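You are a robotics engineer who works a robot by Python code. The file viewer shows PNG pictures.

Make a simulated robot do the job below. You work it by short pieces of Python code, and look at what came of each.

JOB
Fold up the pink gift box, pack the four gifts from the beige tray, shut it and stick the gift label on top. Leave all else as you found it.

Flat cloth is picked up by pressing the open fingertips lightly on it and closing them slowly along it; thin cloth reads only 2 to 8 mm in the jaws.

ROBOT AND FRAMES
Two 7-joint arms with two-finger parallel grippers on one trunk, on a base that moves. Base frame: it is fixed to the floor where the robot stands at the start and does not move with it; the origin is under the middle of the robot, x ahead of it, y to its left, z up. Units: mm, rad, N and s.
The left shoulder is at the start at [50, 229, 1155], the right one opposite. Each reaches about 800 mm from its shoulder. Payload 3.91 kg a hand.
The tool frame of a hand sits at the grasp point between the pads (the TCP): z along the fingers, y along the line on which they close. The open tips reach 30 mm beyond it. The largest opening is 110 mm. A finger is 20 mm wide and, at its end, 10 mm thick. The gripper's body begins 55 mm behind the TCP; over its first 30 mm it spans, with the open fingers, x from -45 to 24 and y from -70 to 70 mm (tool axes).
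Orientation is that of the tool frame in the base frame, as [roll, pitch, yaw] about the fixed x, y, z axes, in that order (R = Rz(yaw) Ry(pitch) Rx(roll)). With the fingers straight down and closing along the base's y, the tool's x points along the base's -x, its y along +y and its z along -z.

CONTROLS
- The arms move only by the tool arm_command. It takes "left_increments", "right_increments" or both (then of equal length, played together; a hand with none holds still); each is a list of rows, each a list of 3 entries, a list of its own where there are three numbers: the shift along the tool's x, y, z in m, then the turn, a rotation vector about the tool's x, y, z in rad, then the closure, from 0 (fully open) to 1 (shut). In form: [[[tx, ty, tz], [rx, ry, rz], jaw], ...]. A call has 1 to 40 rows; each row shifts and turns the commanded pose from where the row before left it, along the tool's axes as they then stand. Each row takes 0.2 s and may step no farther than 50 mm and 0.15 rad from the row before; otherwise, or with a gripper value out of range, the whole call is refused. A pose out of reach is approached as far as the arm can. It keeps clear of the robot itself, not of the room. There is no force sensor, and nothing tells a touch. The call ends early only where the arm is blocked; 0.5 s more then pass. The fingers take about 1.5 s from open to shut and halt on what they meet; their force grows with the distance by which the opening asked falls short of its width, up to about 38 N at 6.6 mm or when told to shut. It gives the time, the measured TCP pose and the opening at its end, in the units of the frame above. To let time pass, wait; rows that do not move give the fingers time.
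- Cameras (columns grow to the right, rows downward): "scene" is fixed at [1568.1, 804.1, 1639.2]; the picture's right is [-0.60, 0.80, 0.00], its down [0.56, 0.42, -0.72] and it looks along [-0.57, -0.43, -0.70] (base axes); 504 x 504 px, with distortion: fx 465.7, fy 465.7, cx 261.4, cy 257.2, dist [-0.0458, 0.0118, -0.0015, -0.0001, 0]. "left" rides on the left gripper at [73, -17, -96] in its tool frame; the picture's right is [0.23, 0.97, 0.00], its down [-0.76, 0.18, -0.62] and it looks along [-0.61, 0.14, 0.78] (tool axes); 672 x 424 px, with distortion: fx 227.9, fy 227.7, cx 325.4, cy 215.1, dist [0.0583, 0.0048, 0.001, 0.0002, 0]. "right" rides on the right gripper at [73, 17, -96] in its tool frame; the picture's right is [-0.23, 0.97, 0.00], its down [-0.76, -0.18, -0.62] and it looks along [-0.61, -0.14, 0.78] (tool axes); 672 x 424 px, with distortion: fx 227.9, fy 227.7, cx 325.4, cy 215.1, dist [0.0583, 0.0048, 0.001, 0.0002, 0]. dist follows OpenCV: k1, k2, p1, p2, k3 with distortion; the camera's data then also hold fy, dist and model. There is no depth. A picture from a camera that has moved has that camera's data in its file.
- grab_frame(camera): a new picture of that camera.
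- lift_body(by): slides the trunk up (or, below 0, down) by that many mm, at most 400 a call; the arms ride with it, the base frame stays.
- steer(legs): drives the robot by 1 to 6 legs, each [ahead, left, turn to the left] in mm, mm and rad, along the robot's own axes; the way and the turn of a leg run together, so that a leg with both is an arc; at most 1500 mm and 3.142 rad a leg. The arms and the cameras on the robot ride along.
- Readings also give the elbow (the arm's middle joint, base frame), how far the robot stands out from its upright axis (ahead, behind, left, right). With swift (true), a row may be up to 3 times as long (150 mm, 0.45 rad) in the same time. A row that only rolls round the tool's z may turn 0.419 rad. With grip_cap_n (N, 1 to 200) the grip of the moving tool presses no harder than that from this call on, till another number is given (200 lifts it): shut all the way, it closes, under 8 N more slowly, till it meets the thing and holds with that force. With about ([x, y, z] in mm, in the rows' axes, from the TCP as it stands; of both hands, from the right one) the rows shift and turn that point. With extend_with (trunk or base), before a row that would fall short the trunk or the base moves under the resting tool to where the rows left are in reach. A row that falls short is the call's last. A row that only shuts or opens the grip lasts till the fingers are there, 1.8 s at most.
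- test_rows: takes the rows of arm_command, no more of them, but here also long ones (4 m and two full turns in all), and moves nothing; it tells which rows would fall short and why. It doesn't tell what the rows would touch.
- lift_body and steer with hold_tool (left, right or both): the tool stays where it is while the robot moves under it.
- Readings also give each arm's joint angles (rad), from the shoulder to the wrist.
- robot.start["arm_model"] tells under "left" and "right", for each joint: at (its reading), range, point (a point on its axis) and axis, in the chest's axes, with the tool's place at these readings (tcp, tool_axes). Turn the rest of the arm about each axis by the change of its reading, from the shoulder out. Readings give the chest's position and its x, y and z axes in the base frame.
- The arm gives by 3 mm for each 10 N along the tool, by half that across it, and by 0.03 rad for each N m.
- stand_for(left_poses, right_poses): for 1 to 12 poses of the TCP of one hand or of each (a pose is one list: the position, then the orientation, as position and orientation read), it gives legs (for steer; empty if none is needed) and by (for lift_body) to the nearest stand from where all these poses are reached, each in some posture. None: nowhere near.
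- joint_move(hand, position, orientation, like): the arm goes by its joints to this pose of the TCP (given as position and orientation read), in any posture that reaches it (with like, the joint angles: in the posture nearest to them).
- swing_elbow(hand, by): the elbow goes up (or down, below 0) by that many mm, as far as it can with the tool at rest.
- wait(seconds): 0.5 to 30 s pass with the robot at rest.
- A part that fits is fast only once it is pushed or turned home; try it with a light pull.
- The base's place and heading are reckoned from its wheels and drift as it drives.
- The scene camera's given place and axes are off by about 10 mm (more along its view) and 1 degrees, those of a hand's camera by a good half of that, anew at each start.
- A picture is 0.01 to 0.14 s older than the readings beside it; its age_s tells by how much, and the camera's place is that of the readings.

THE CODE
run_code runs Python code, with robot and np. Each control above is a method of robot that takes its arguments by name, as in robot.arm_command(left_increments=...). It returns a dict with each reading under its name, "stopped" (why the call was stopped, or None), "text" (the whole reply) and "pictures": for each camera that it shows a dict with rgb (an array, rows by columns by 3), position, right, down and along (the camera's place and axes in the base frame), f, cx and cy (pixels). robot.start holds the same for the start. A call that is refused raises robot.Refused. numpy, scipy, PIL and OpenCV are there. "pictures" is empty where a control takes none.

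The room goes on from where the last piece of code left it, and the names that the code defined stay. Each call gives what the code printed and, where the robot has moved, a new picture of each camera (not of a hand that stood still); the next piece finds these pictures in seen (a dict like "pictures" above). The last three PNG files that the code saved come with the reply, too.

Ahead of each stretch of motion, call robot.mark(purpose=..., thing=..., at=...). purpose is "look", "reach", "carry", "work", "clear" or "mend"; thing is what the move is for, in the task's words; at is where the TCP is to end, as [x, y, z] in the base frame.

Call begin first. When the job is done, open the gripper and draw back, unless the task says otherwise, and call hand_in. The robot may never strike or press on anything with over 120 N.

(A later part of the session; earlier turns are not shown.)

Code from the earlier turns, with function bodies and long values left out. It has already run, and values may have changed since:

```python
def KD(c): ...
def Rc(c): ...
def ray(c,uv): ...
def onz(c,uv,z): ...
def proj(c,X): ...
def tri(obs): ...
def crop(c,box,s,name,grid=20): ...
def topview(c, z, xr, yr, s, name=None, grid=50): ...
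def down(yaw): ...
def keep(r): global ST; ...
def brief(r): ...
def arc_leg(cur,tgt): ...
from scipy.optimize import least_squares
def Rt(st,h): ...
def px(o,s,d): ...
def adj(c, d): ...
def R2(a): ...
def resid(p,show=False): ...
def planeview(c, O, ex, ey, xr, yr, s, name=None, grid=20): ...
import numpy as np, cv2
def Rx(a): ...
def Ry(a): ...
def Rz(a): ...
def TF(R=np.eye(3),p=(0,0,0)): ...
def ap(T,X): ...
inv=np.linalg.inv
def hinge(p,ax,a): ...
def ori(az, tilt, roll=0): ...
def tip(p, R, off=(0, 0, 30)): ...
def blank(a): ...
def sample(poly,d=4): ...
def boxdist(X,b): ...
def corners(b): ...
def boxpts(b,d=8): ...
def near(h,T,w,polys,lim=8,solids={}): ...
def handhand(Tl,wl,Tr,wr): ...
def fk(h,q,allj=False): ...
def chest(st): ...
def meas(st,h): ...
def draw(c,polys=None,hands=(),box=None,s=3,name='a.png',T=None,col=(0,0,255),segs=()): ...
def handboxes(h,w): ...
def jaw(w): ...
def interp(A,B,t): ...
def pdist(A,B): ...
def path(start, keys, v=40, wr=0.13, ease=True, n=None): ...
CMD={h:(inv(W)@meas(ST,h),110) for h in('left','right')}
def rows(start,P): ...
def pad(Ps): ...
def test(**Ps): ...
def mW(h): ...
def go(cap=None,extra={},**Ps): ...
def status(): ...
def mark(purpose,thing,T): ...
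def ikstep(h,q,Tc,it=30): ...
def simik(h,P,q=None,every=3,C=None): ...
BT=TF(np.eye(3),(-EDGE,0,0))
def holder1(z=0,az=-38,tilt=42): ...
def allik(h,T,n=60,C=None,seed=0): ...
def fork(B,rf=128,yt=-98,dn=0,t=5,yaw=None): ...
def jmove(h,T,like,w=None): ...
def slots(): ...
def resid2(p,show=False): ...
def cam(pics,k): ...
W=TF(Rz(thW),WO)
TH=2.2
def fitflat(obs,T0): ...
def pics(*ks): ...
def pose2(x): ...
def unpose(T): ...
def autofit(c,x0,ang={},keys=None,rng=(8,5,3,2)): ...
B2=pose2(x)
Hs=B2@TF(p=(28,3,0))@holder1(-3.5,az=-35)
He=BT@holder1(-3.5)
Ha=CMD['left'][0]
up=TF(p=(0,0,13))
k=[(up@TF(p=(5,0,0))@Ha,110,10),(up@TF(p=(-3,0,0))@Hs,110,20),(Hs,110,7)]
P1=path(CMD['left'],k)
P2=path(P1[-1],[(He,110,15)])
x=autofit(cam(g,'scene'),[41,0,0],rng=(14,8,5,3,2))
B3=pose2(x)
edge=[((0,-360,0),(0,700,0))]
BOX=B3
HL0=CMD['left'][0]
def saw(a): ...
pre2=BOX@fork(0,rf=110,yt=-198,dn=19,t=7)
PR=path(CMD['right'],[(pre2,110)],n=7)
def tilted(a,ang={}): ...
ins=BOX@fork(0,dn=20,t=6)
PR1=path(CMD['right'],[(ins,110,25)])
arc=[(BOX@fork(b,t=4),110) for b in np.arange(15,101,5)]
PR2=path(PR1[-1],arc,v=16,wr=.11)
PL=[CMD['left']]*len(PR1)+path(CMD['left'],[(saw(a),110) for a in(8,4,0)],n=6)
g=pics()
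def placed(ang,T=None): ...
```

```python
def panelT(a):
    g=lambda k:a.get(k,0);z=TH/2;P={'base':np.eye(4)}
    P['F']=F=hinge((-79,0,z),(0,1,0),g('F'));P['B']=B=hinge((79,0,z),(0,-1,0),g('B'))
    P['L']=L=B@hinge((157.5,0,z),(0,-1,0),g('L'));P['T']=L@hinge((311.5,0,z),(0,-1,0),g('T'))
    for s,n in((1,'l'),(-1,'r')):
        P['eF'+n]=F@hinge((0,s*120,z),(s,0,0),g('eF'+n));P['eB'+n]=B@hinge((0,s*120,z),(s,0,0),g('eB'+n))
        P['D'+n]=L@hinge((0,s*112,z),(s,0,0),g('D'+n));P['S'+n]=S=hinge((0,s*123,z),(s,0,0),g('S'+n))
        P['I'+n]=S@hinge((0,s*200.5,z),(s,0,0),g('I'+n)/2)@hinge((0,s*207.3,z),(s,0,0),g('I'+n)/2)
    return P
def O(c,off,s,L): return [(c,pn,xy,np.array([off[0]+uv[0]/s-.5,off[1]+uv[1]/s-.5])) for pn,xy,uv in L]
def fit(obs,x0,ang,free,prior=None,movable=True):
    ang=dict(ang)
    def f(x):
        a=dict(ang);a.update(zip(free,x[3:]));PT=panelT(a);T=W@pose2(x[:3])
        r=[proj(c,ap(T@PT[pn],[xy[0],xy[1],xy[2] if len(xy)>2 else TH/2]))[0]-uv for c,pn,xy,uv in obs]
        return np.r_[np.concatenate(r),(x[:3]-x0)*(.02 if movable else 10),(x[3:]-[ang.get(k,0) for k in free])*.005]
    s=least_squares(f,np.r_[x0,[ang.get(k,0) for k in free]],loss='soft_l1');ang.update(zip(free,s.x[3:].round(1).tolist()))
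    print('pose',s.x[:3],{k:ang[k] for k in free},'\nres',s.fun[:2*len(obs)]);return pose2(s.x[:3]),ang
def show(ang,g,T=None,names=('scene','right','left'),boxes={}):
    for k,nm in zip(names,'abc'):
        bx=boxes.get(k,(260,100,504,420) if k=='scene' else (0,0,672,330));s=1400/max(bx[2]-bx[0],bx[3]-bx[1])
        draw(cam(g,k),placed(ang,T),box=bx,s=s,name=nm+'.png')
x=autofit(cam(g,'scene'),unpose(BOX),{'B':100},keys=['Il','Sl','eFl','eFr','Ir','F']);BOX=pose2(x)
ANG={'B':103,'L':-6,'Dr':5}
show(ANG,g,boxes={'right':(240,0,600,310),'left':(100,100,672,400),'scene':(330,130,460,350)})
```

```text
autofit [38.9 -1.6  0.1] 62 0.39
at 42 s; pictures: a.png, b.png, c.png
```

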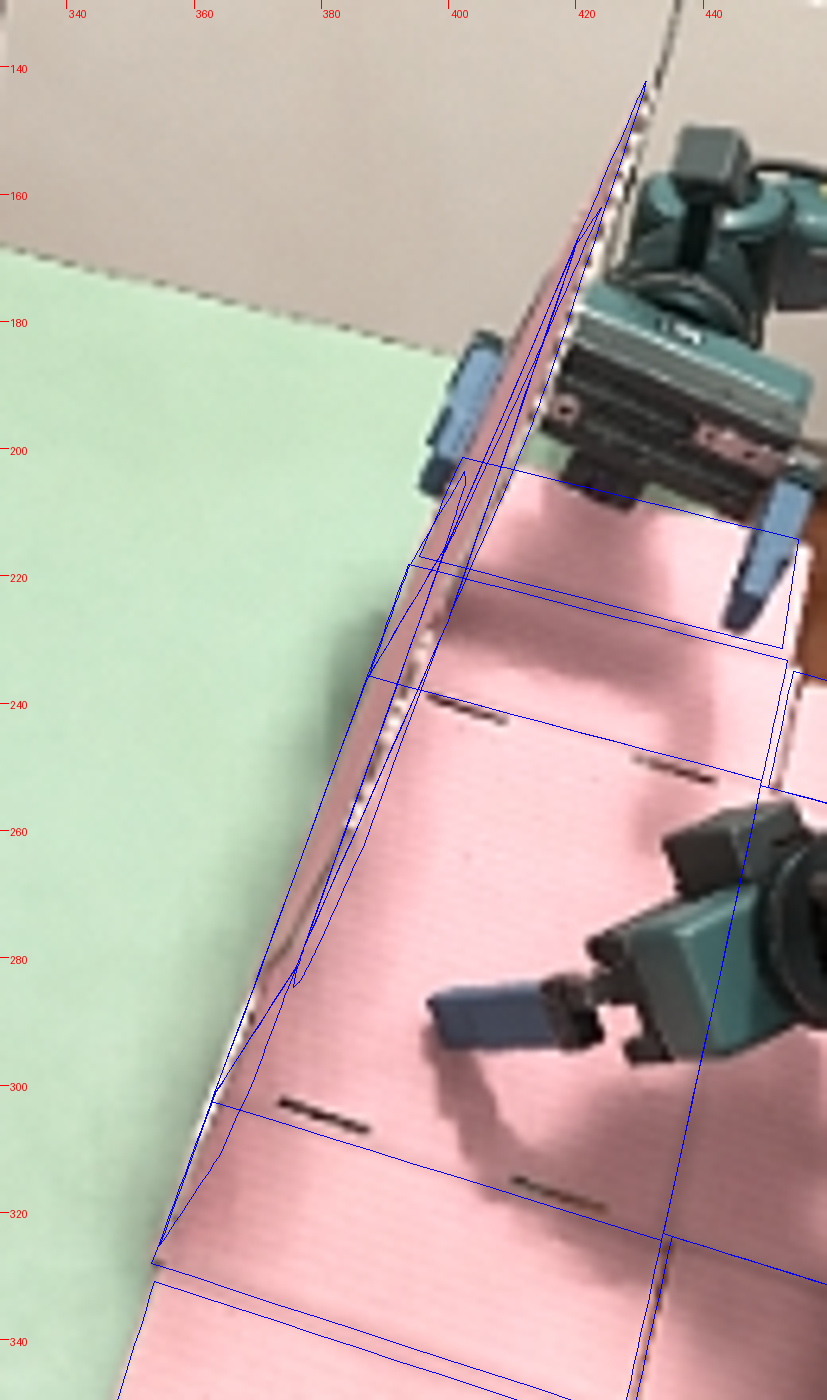

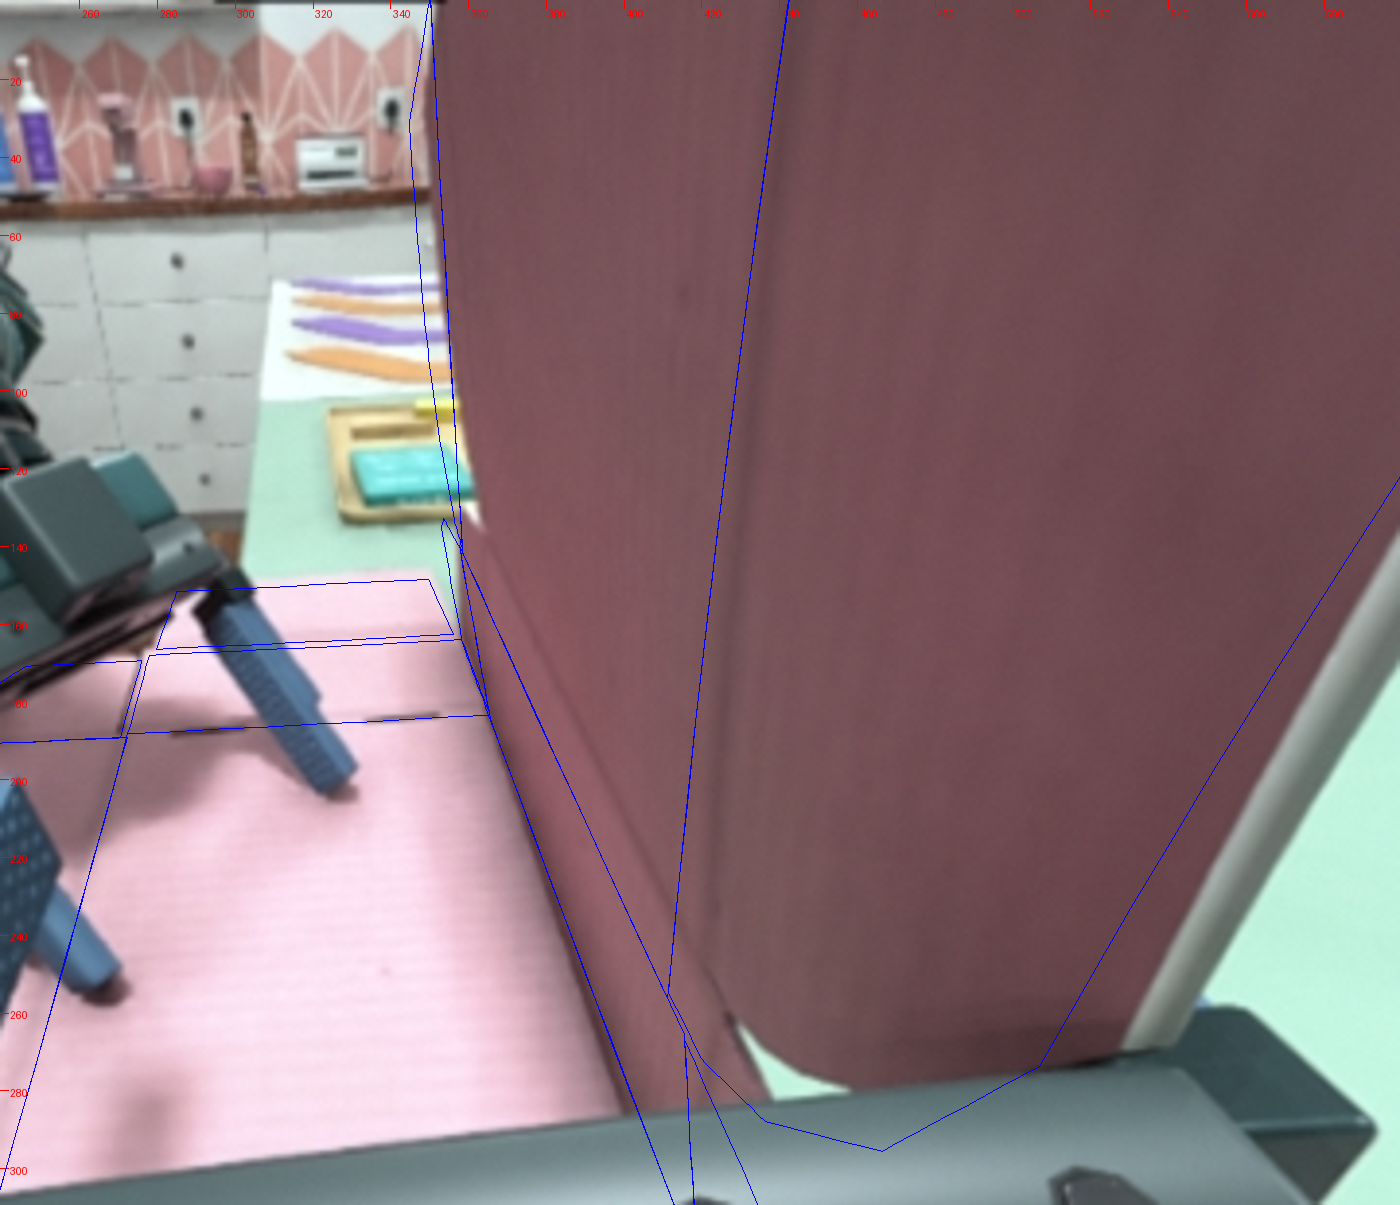

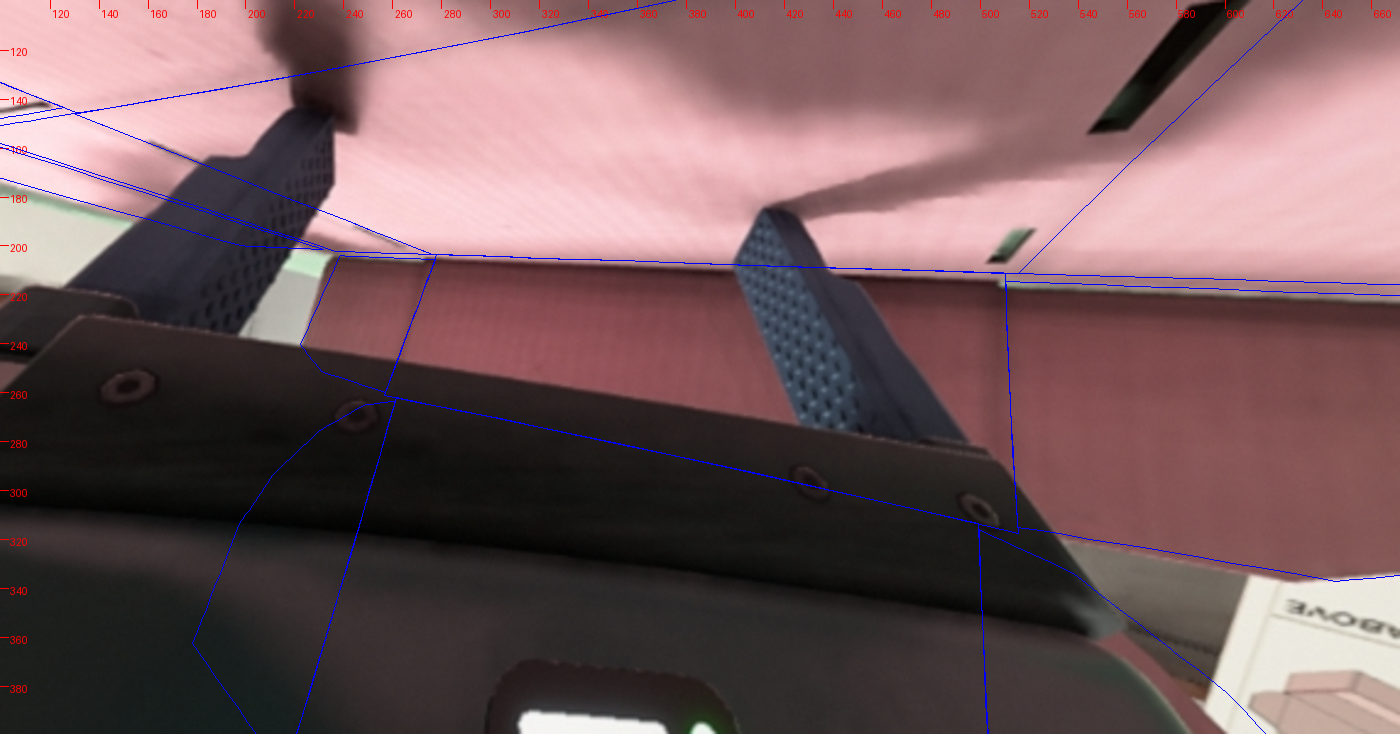

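```python
cs,cr,cl=cam(g,'scene'),cam(g,'right'),cam(g,'left')
obs=O(cs,(330,130),1400/220,[('base',(57.8,116.8),(280,1101)),('base',(25.6,116.8),(369,1131)),('base',(-25.6,116.8),(513,1179)),('base',(-57.8,116.8),(606,1210)),('base',(57.8,-116.8),(428,696)),('base',(25.6,-116.8),(507,722)),('base',(-25.6,-116.8),(635,758)),('base',(-57.8,-116.8),(714,781)),('L',(281,184),(265,967)),('T',(380,-103),(646,90))])
obs+=O(cr,(240,0),1400/360,[('B',(157.5,-112,TH),(712,985)),('B',(157.5,112,TH),(484,530))])
BOX,ANG=fit(obs,unpose(BOX),{'B':95,'L':5},['B','L'])
```

```text
pose [36.1 -0.3 -0.5] {'B': 93.8, 'L': 5.4} 
res [ -0.2   1.4  -0.2   1.1   0.    0.8   0.1   0.5  -0.4   1.   -0.4   0.4  -0.4   0.2   0.1   0.1  12.  -20.4  -0.1  -1.5  -0.1   0.4   1.2   4. ]
at 42 s; pictures: none, as the robot has not moved
```

```python
PR=path(CMD['right'],[(BOX@fork(b,t=4),110) for b in(105,110,117)],v=14);PR+=[PR[-1]]*2
PR+=path(PR[-1],[(BOX@fork(b,t=4),110) for b in(110,100,90,80)],v=22)
mark('work','pink gift box',PR[-1][0])
go(right=PR)
g=pics();ANG={'B':90,'L':0}
show(ANG,g,names=('scene','right'),boxes={'right':(240,0,600,310),'scene':(330,110,460,350)})
```

```text
left W [-3.9 21.4 31.5] err [-0.5 -1.4  3.8] rot [-0.2 -0.4  0.3] w 109.8 q [0.59, 0.62, -1.23, 2.25, 0.26, -1.25, 0.8]
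right W [  82.5 -127.5  137.4] err [ 1.4 -2.8  0.8] rot [0.  0.1 0. ] w 109.9 q [0.6, 0.81, -0.8, 1.59, -0.6, 1.0, -1.42]
t 45.3 chest [-376.1    3.3  336. ]
at 45 s; pictures: scene, right, a.png, b.png
```

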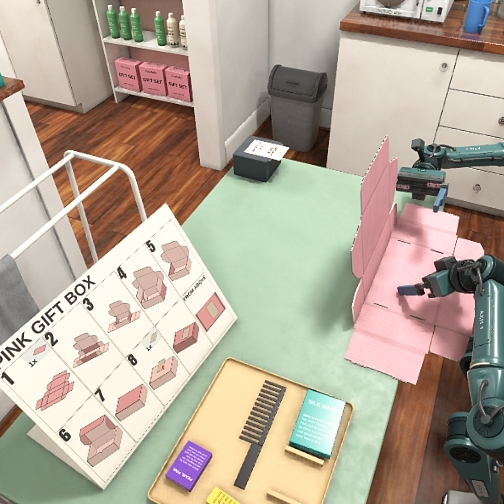

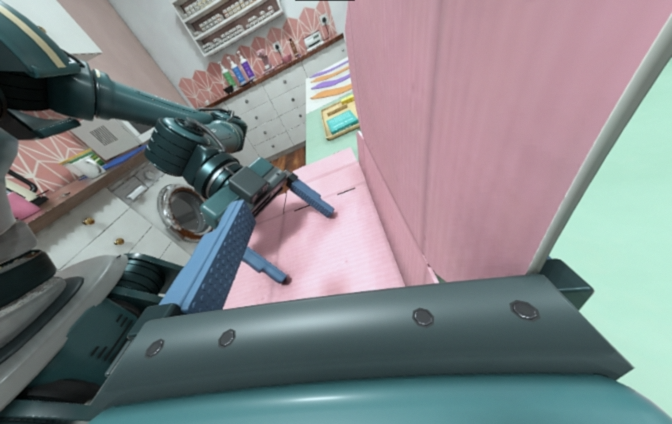

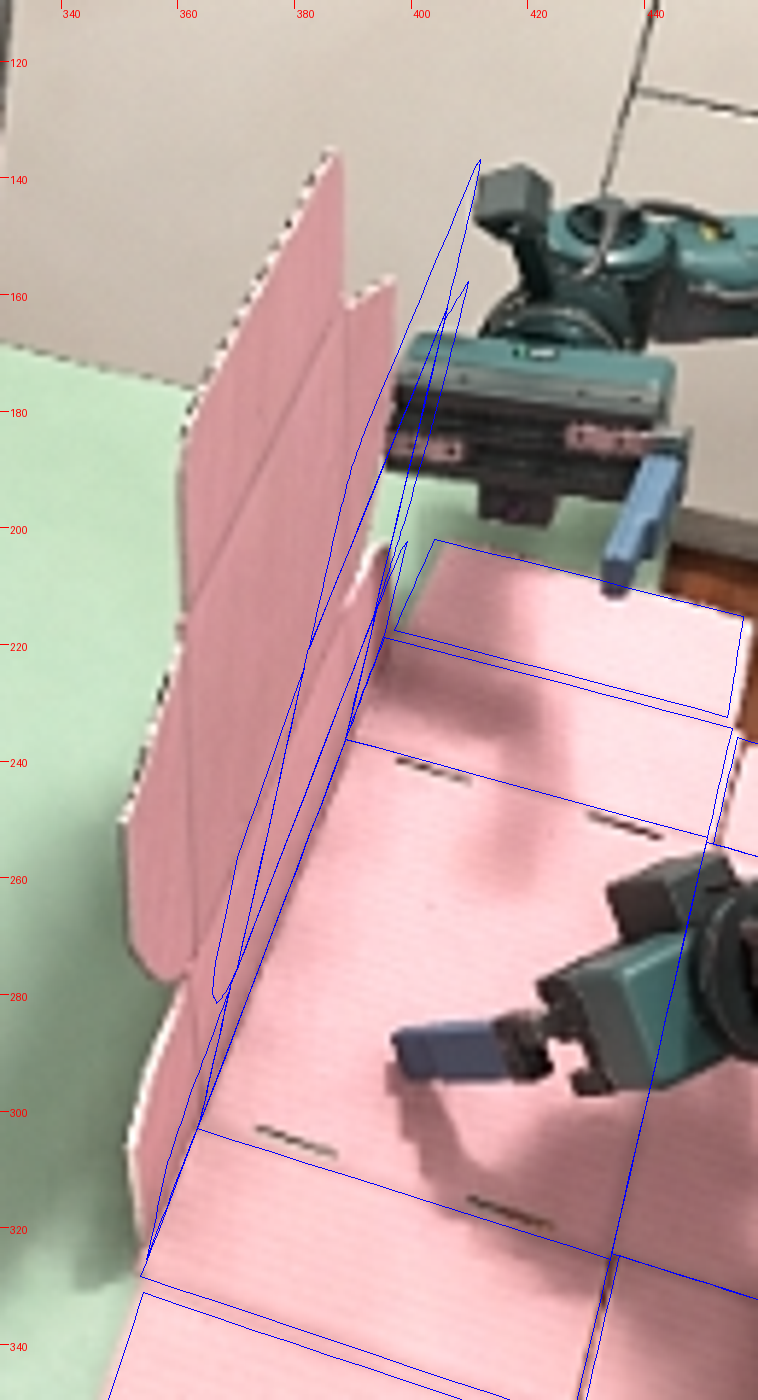

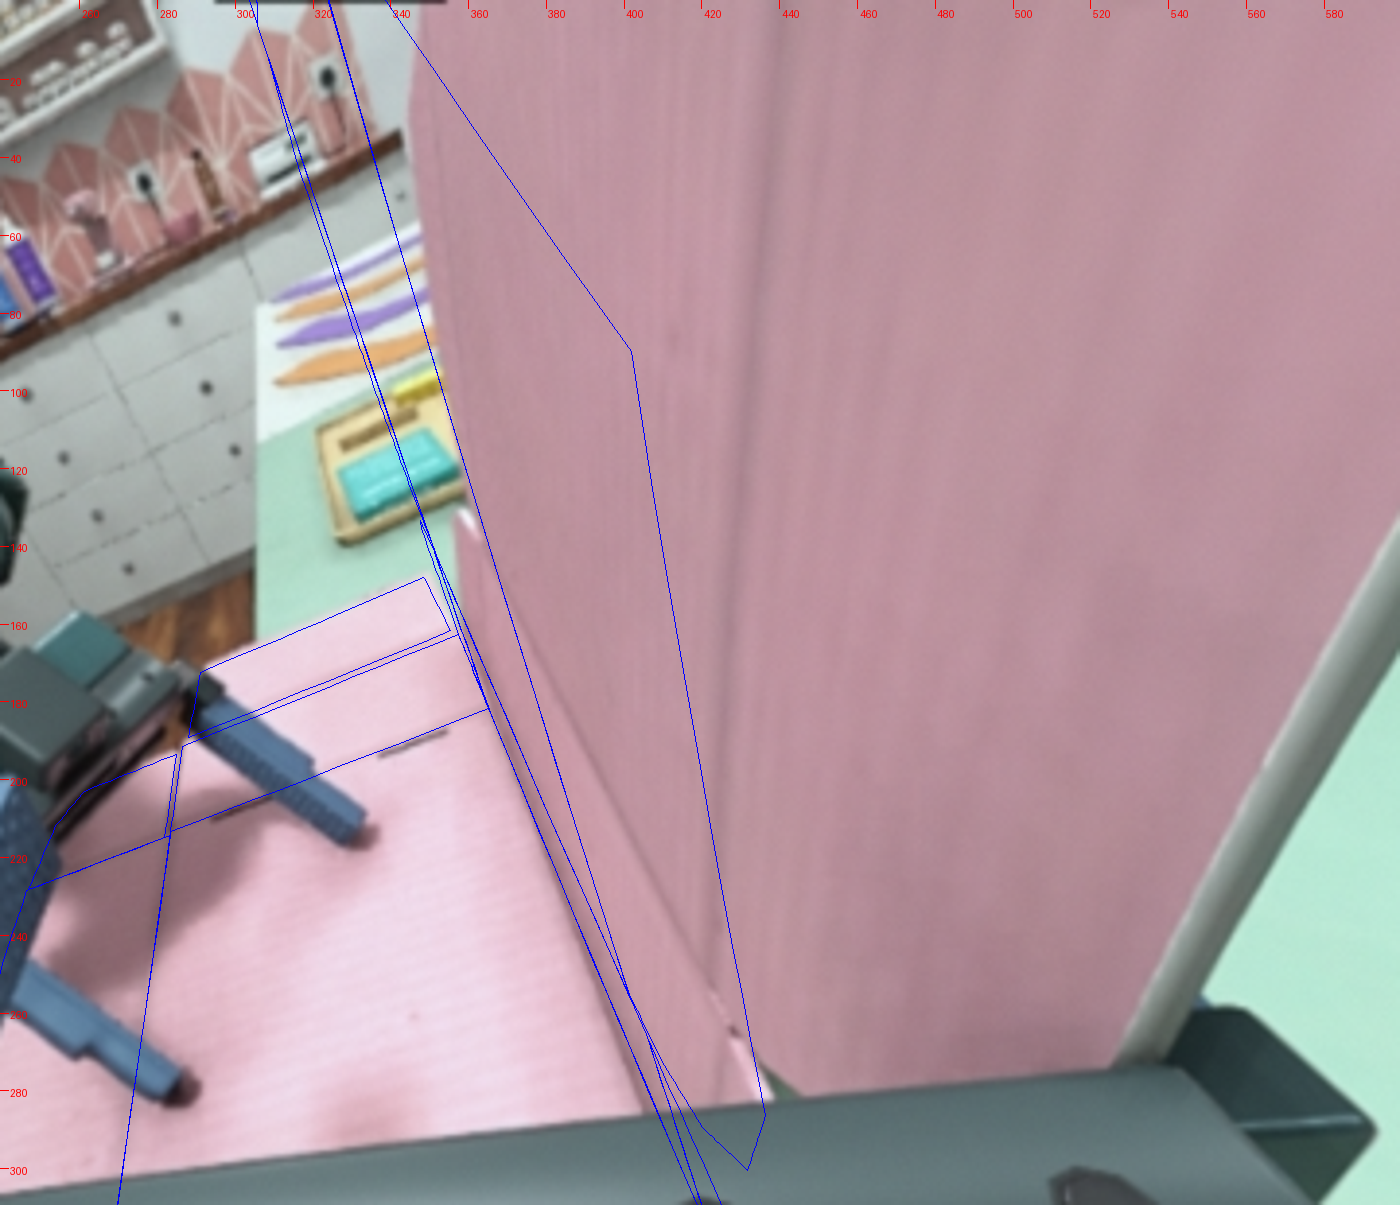

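```python
cs,cr,cl=cam(g,'scene'),cam(g,'right'),cam(g,'left')
obs=O(cs,(330,110),1400/240,[('base',(57.8,116.8),(256,1128)),('base',(25.6,116.8),(336,1154)),('base',(-25.6,116.8),(469,1198)),('base',(-57.8,116.8),(552,1226)),('base',(57.8,-116.8),(398,760)),('base',(25.6,-116.8),(470,781)),('base',(-25.6,-116.8),(590,814)),('base',(-57.8,-116.8),(662,837)),('Dl',(281,184),(122,820)),('T',(380,-103),(334,150)),('Dr',(281,-184),(392,278)),('L',(305,-112),(345,308)),('L',(158,112),(190,968))])
obs+=O(cr,(240,0),1400/360,[('B',(157.5,-112,TH),(715,995)),('B',(157.5,112,TH),(482,540))])
BOX,ANG=fit(obs,unpose(BOX),{'B':78,'L':2},['B','L','Dr'])
show(ANG,g,names=('scene','right'),boxes={'right':(240,0,600,310),'scene':(330,110,460,350)})
```

```text
pose [34.9 -1.4 -1.4] {'B': 77.2, 'L': 3.0, 'Dr': 2.3} 
res [-0.2  0.3  0.1  0.5  0.   0.4  0.4  0.4 -0.  -0.   0.  -0.1 -0.4 -0.   0.1 -0.3 -0.8  0.9  0.7 -2.   0.1 -1.7 -0.3 -0.8  0.  -2.3 -0.1 -0.3  0.   1. ]
at 45 s; pictures: a.png, b.png
```

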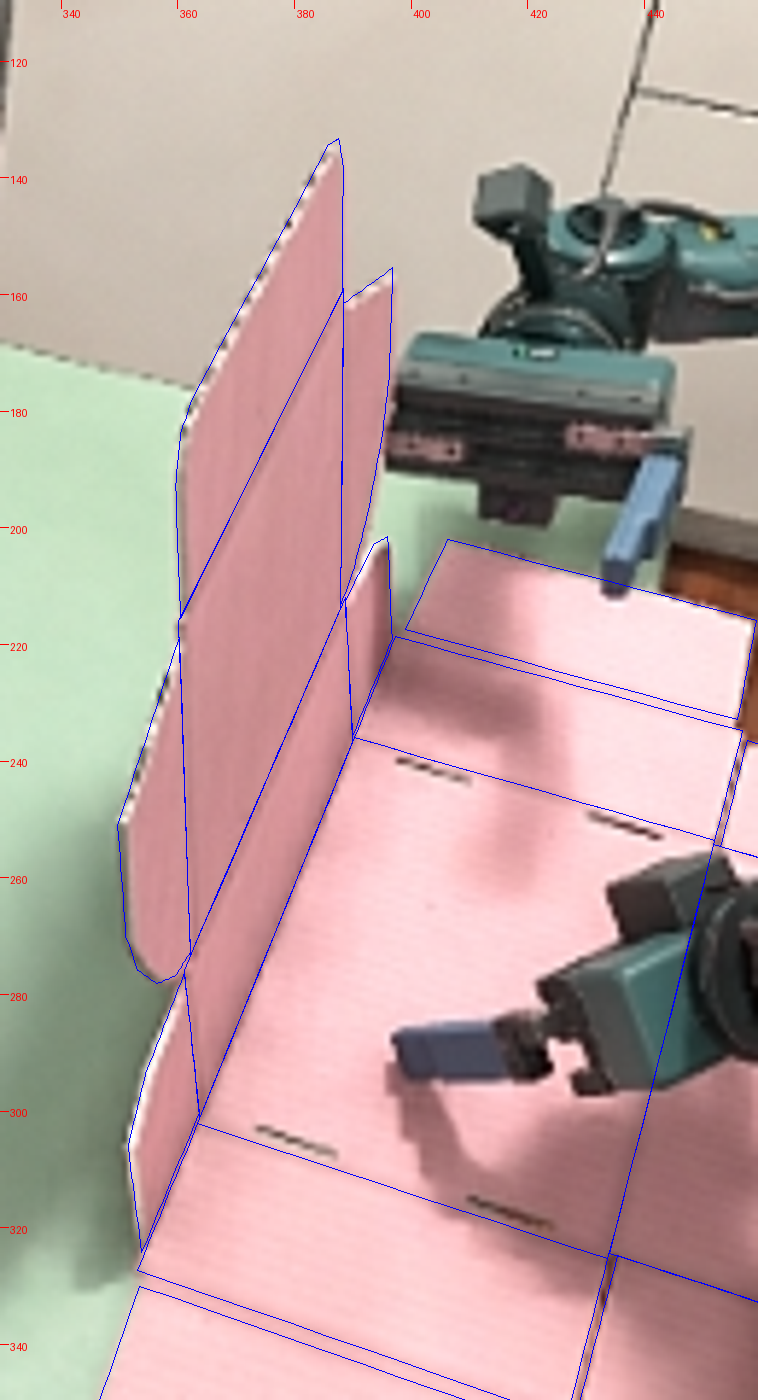

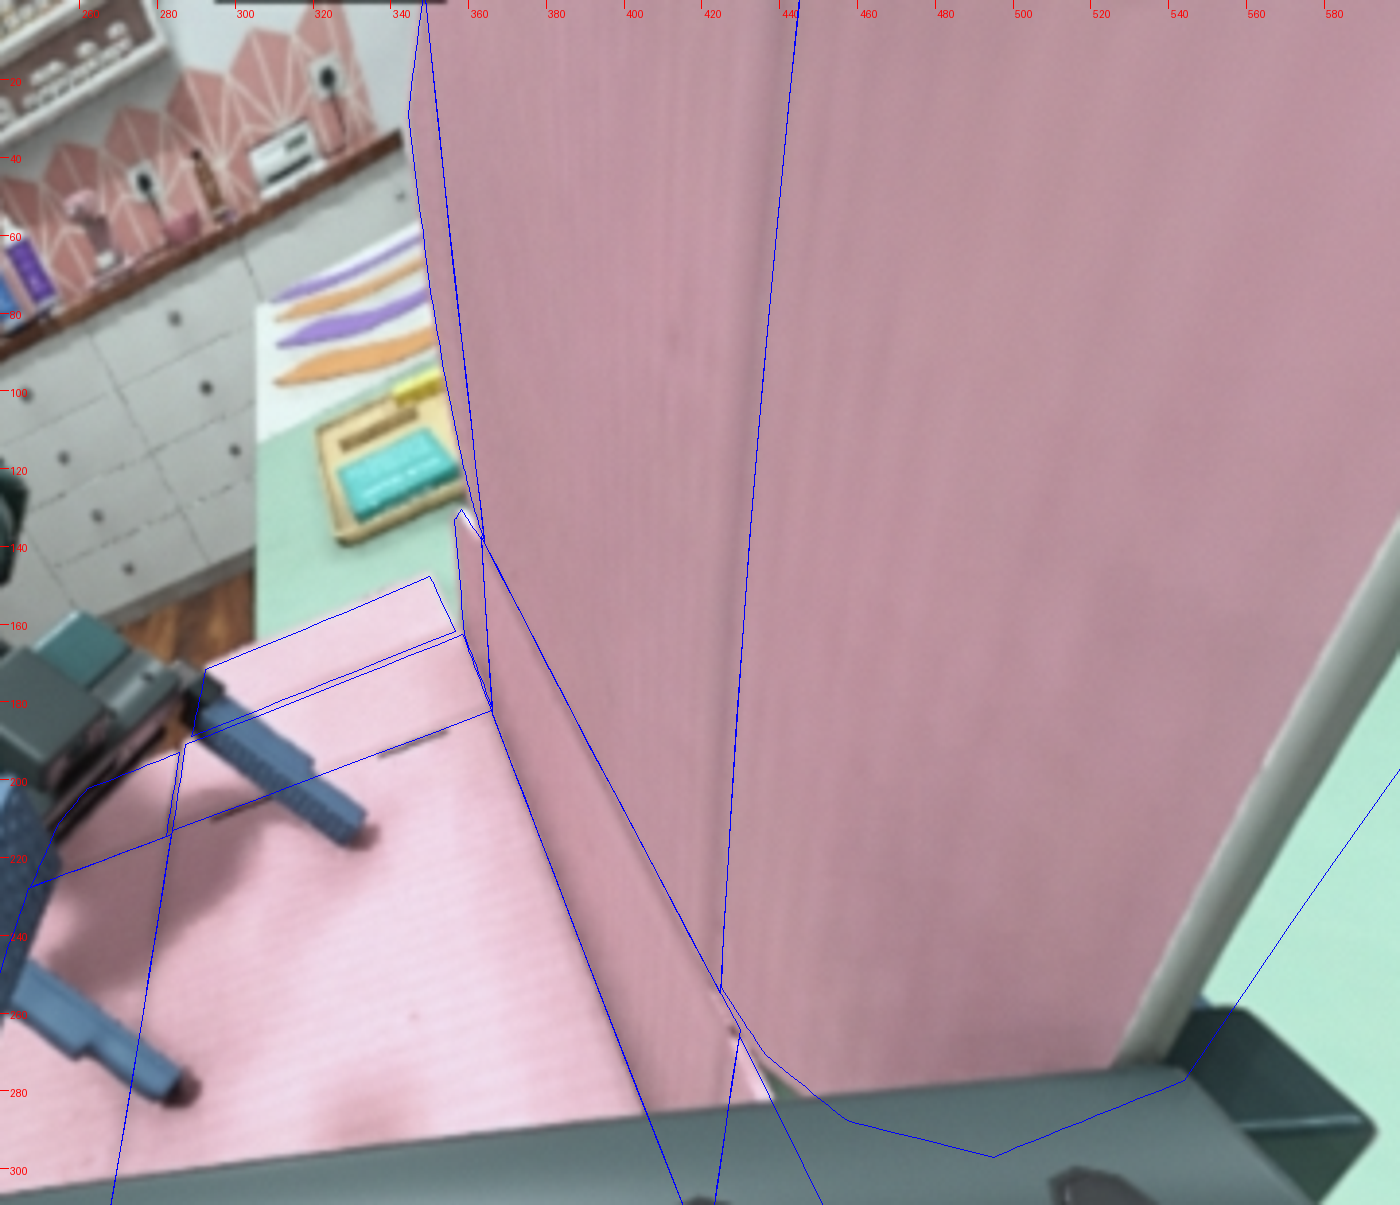

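```python
PR=path(CMD['right'],[(BOX@fork(b,t=4,yaw=0),110) for b in(72,62,52)],v=22)
mark('work','pink gift box',PR[-1][0])
go(right=PR)
g=pics();ANG={'B':60,'L':2}
show(ANG,g,names=('scene','right'),boxes={'right':(140,0,600,310),'scene':(280,110,460,350)})
```

```text
left W [-3.9 21.4 31.5] err [-0.5 -1.4  3.8] rot [-0.2 -0.4  0.3] w 109.8 q [0.59, 0.62, -1.23, 2.25, 0.26, -1.25, 0.8]
right W [ 146.4 -129.6  137.4] err [ 1.  -1.4  1.2] rot [-0.  -0.1 -0.2] w 109.9 q [0.82, 0.7, -0.93, 1.3, -0.57, 1.09, -0.96]
t 46.8 chest [-376.1    3.5  336. ]
at 47 s; pictures: scene, right, a.png, b.png
```

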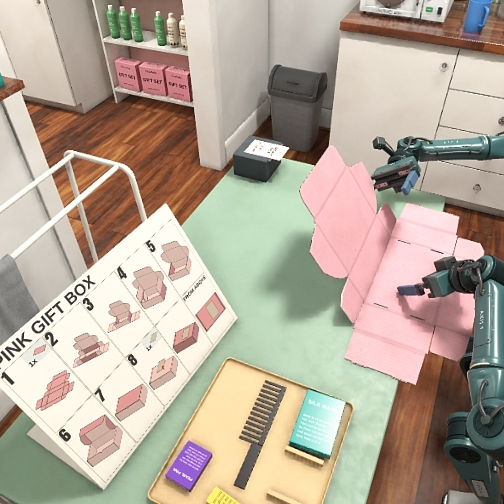

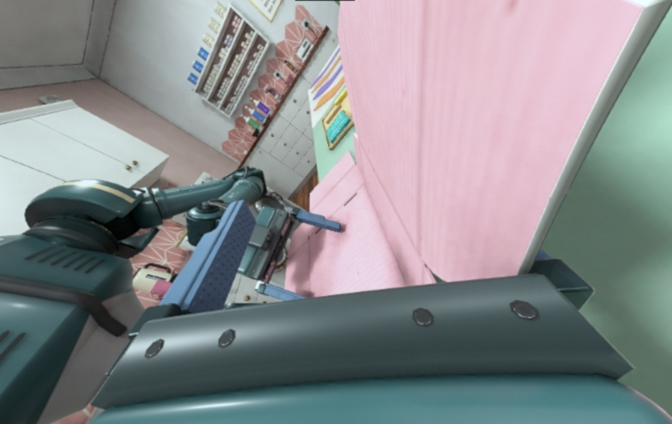

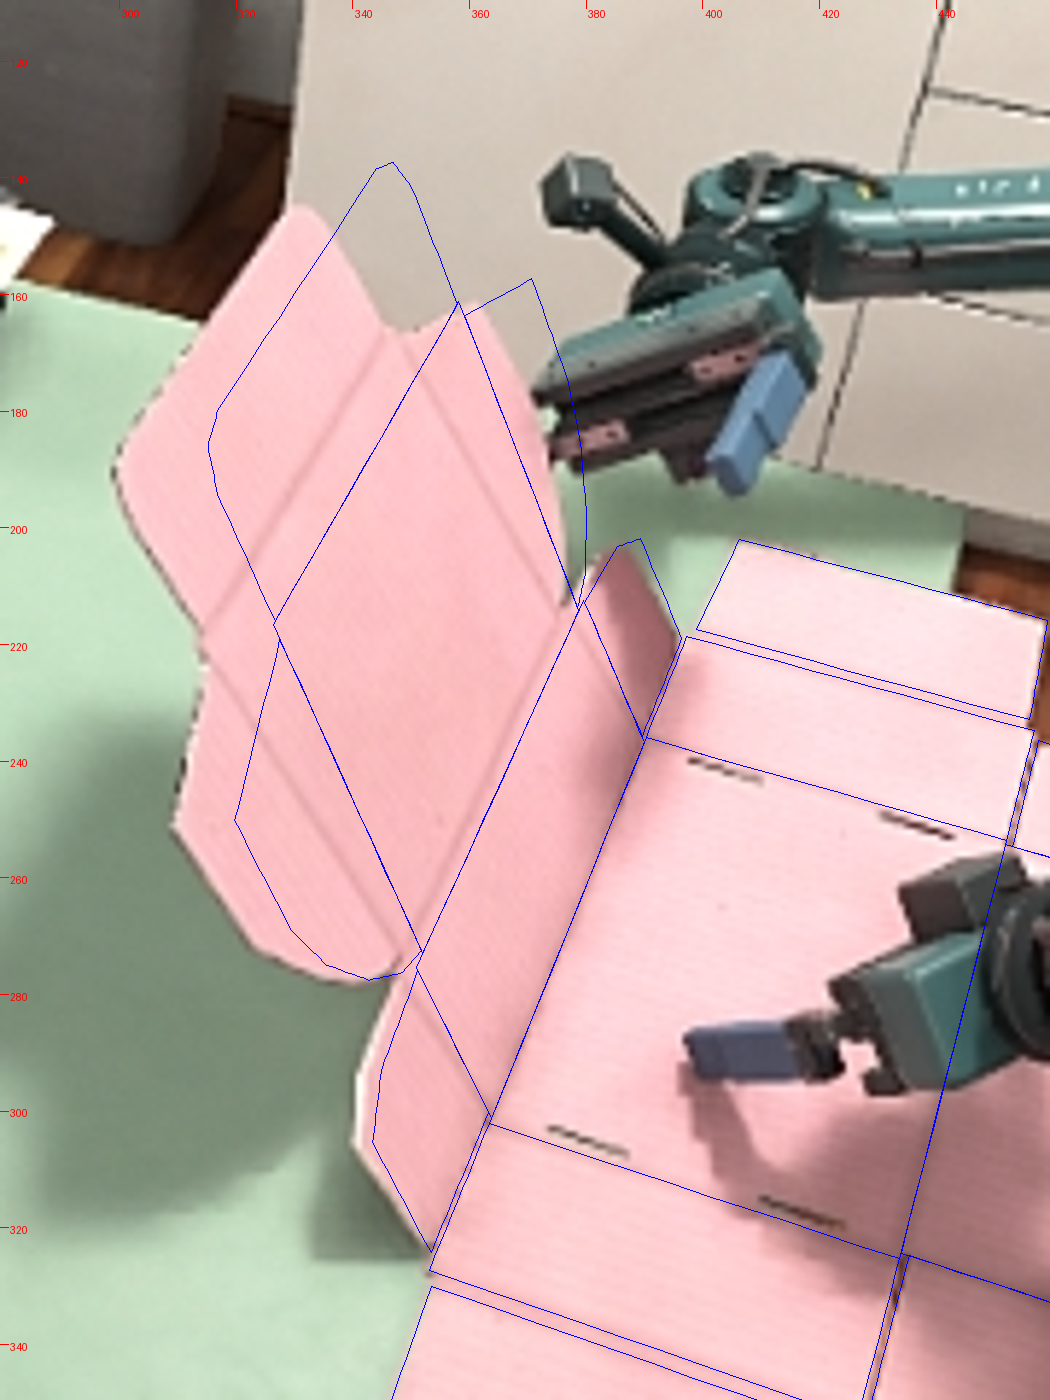

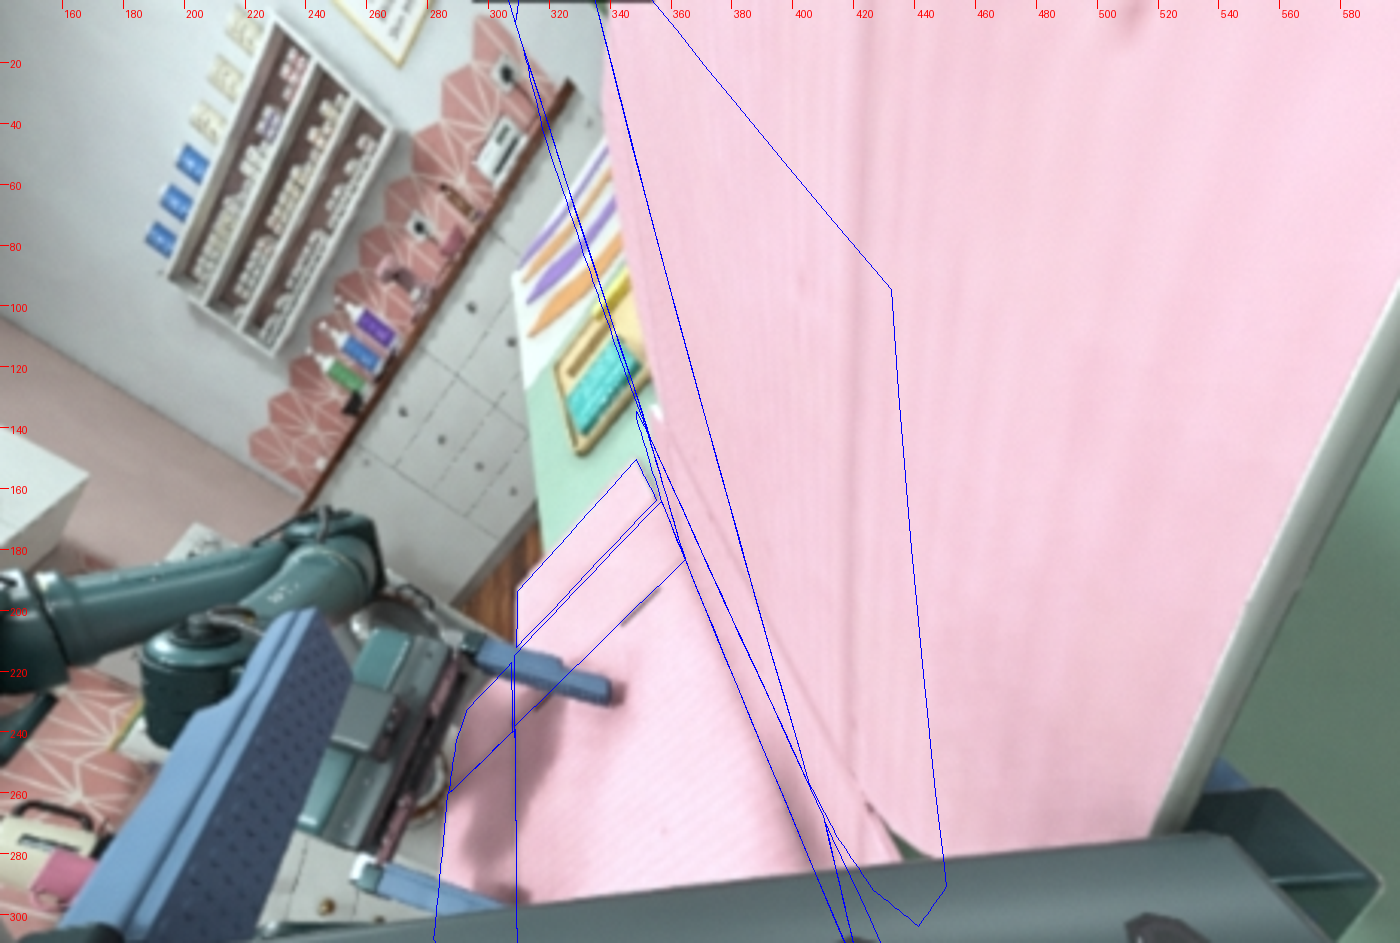

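```python
cs,cr,cl=cam(g,'scene'),cam(g,'right'),cam(g,'left')
obs=O(cs,(280,110),1400/240,[('base',(57.8,116.8),(548,1128)),('base',(25.6,116.8),(628,1154)),('base',(-25.6,116.8),(761,1198)),('base',(-57.8,116.8),(844,1226)),('base',(57.8,-116.8),(690,760)),('base',(25.6,-116.8),(762,781)),('base',(-25.6,-116.8),(882,814)),('base',(-57.8,-116.8),(954,837)),('Dl',(281,184),(172,825)),('Dr',(281,-184),(473,302)),('L',(305,-112),(400,333)),('L',(158,112),(400,957)),('L',(311.5,111),(198,635))])
obs+=O(cr,(140,0),1400/460,[('B',(157.5,-112,TH),(858,782)),('B',(157.5,112,TH),(664,424)),('Dr',(281,-184,TH),((643-140)*1400/460,5*1400/460))])
BOX,ANG=fit(obs,unpose(BOX),{'B':53,'L':0},['B','L','Dr'])
print(near('right',mW('right'),110,placed(ANG),8))
crop(g['right'],(480,200,620,320),8,'a.png');
```

```text
pose [35.4 -2.3 -1.3] {'B': 52.5, 'L': 1.9, 'Dr': 4.9} 
res [-0.3  0.  -0.   0.1 -0.1  0.   0.3 -0.  -0.3 -0.3 -0.2 -0.4 -0.7 -0.4 -0.2 -0.7 -0.3  1.   2.4 -2.  -0.2  0.1 -0.3 -0.3  0.5  0.5 -0.6 -1.1  1.9  2.8  0.1
  0.1]
{'f+t:L': 2.0, 'f+t:Dr': 2.0, 'f+r:Dr': 2.2, 'f+c:Dr': 2.6, 'body:Dr': 1.7}
at 47 s; pictures: a.png
```

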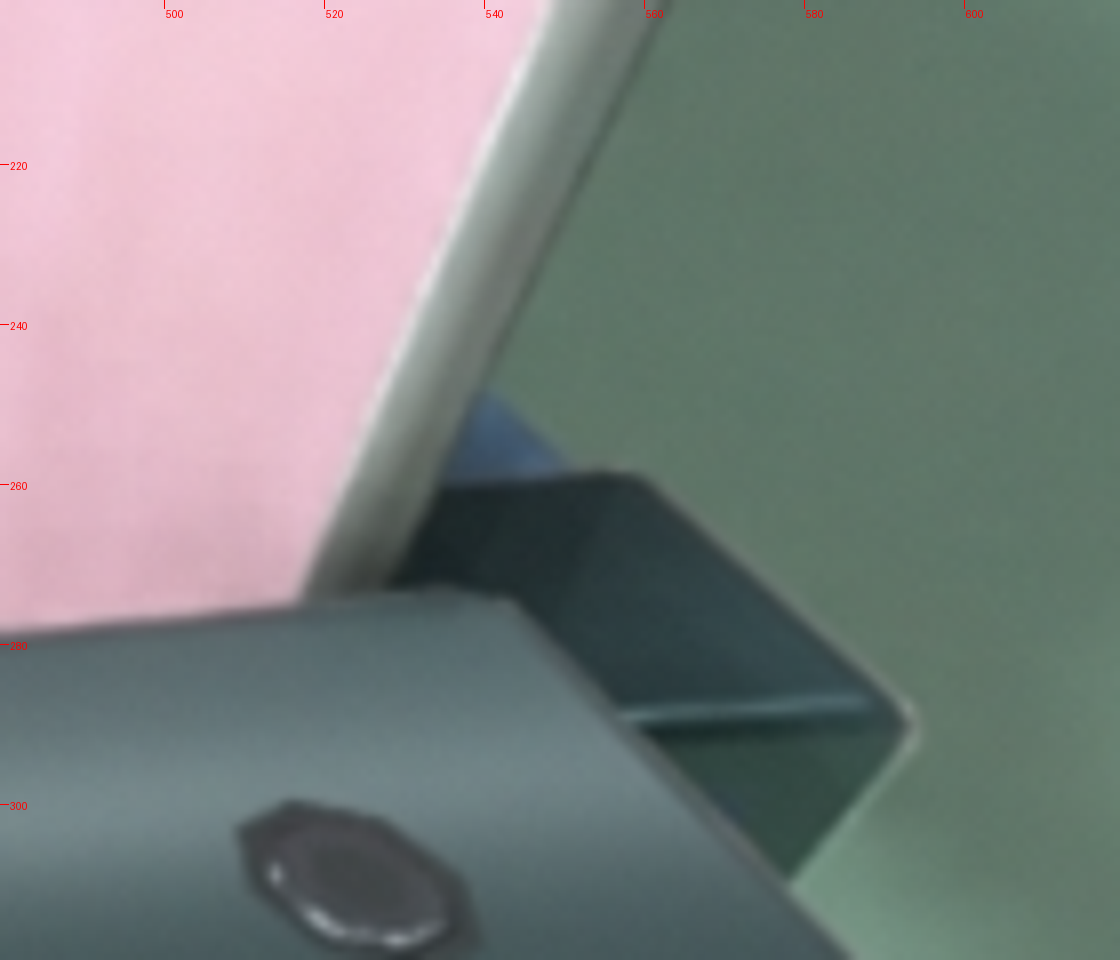

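```python
T0=CMD['right'][0]
o1=BOX@fork(47,yt=-150,t=4,yaw=0);o2=BOX@fork(44,yt=-200,t=4,yaw=4)
PR=path(CMD['right'],[(o1,110),(o2,110)],v=25)
mark('clear','pink gift box',o2)
go(right=PR)
g=pics();ANG={'B':50,'L':2,'Dr':3}
show(ANG,g,names=('scene','right'),boxes={'right':(140,0,600,310),'scene':(280,110,460,350)})
```

```text
left W [-3.9 21.4 31.5] err [-0.5 -1.4  3.8] rot [-0.2 -0.4  0.3] w 109.8 q [0.6, 0.62, -1.23, 2.26, 0.26, -1.25, 0.8]
right W [ 161.5 -232.2  129.7] err [ 0.4 -1.   0.9] rot [-0.1 -0.   0.2] w 109.9 q [0.85, 0.76, -0.92, 1.03, -0.45, 1.34, -0.93]
t 49.0 chest [-375.6    5.3  335.3]
at 49 s; pictures: scene, right, a.png, b.png
```

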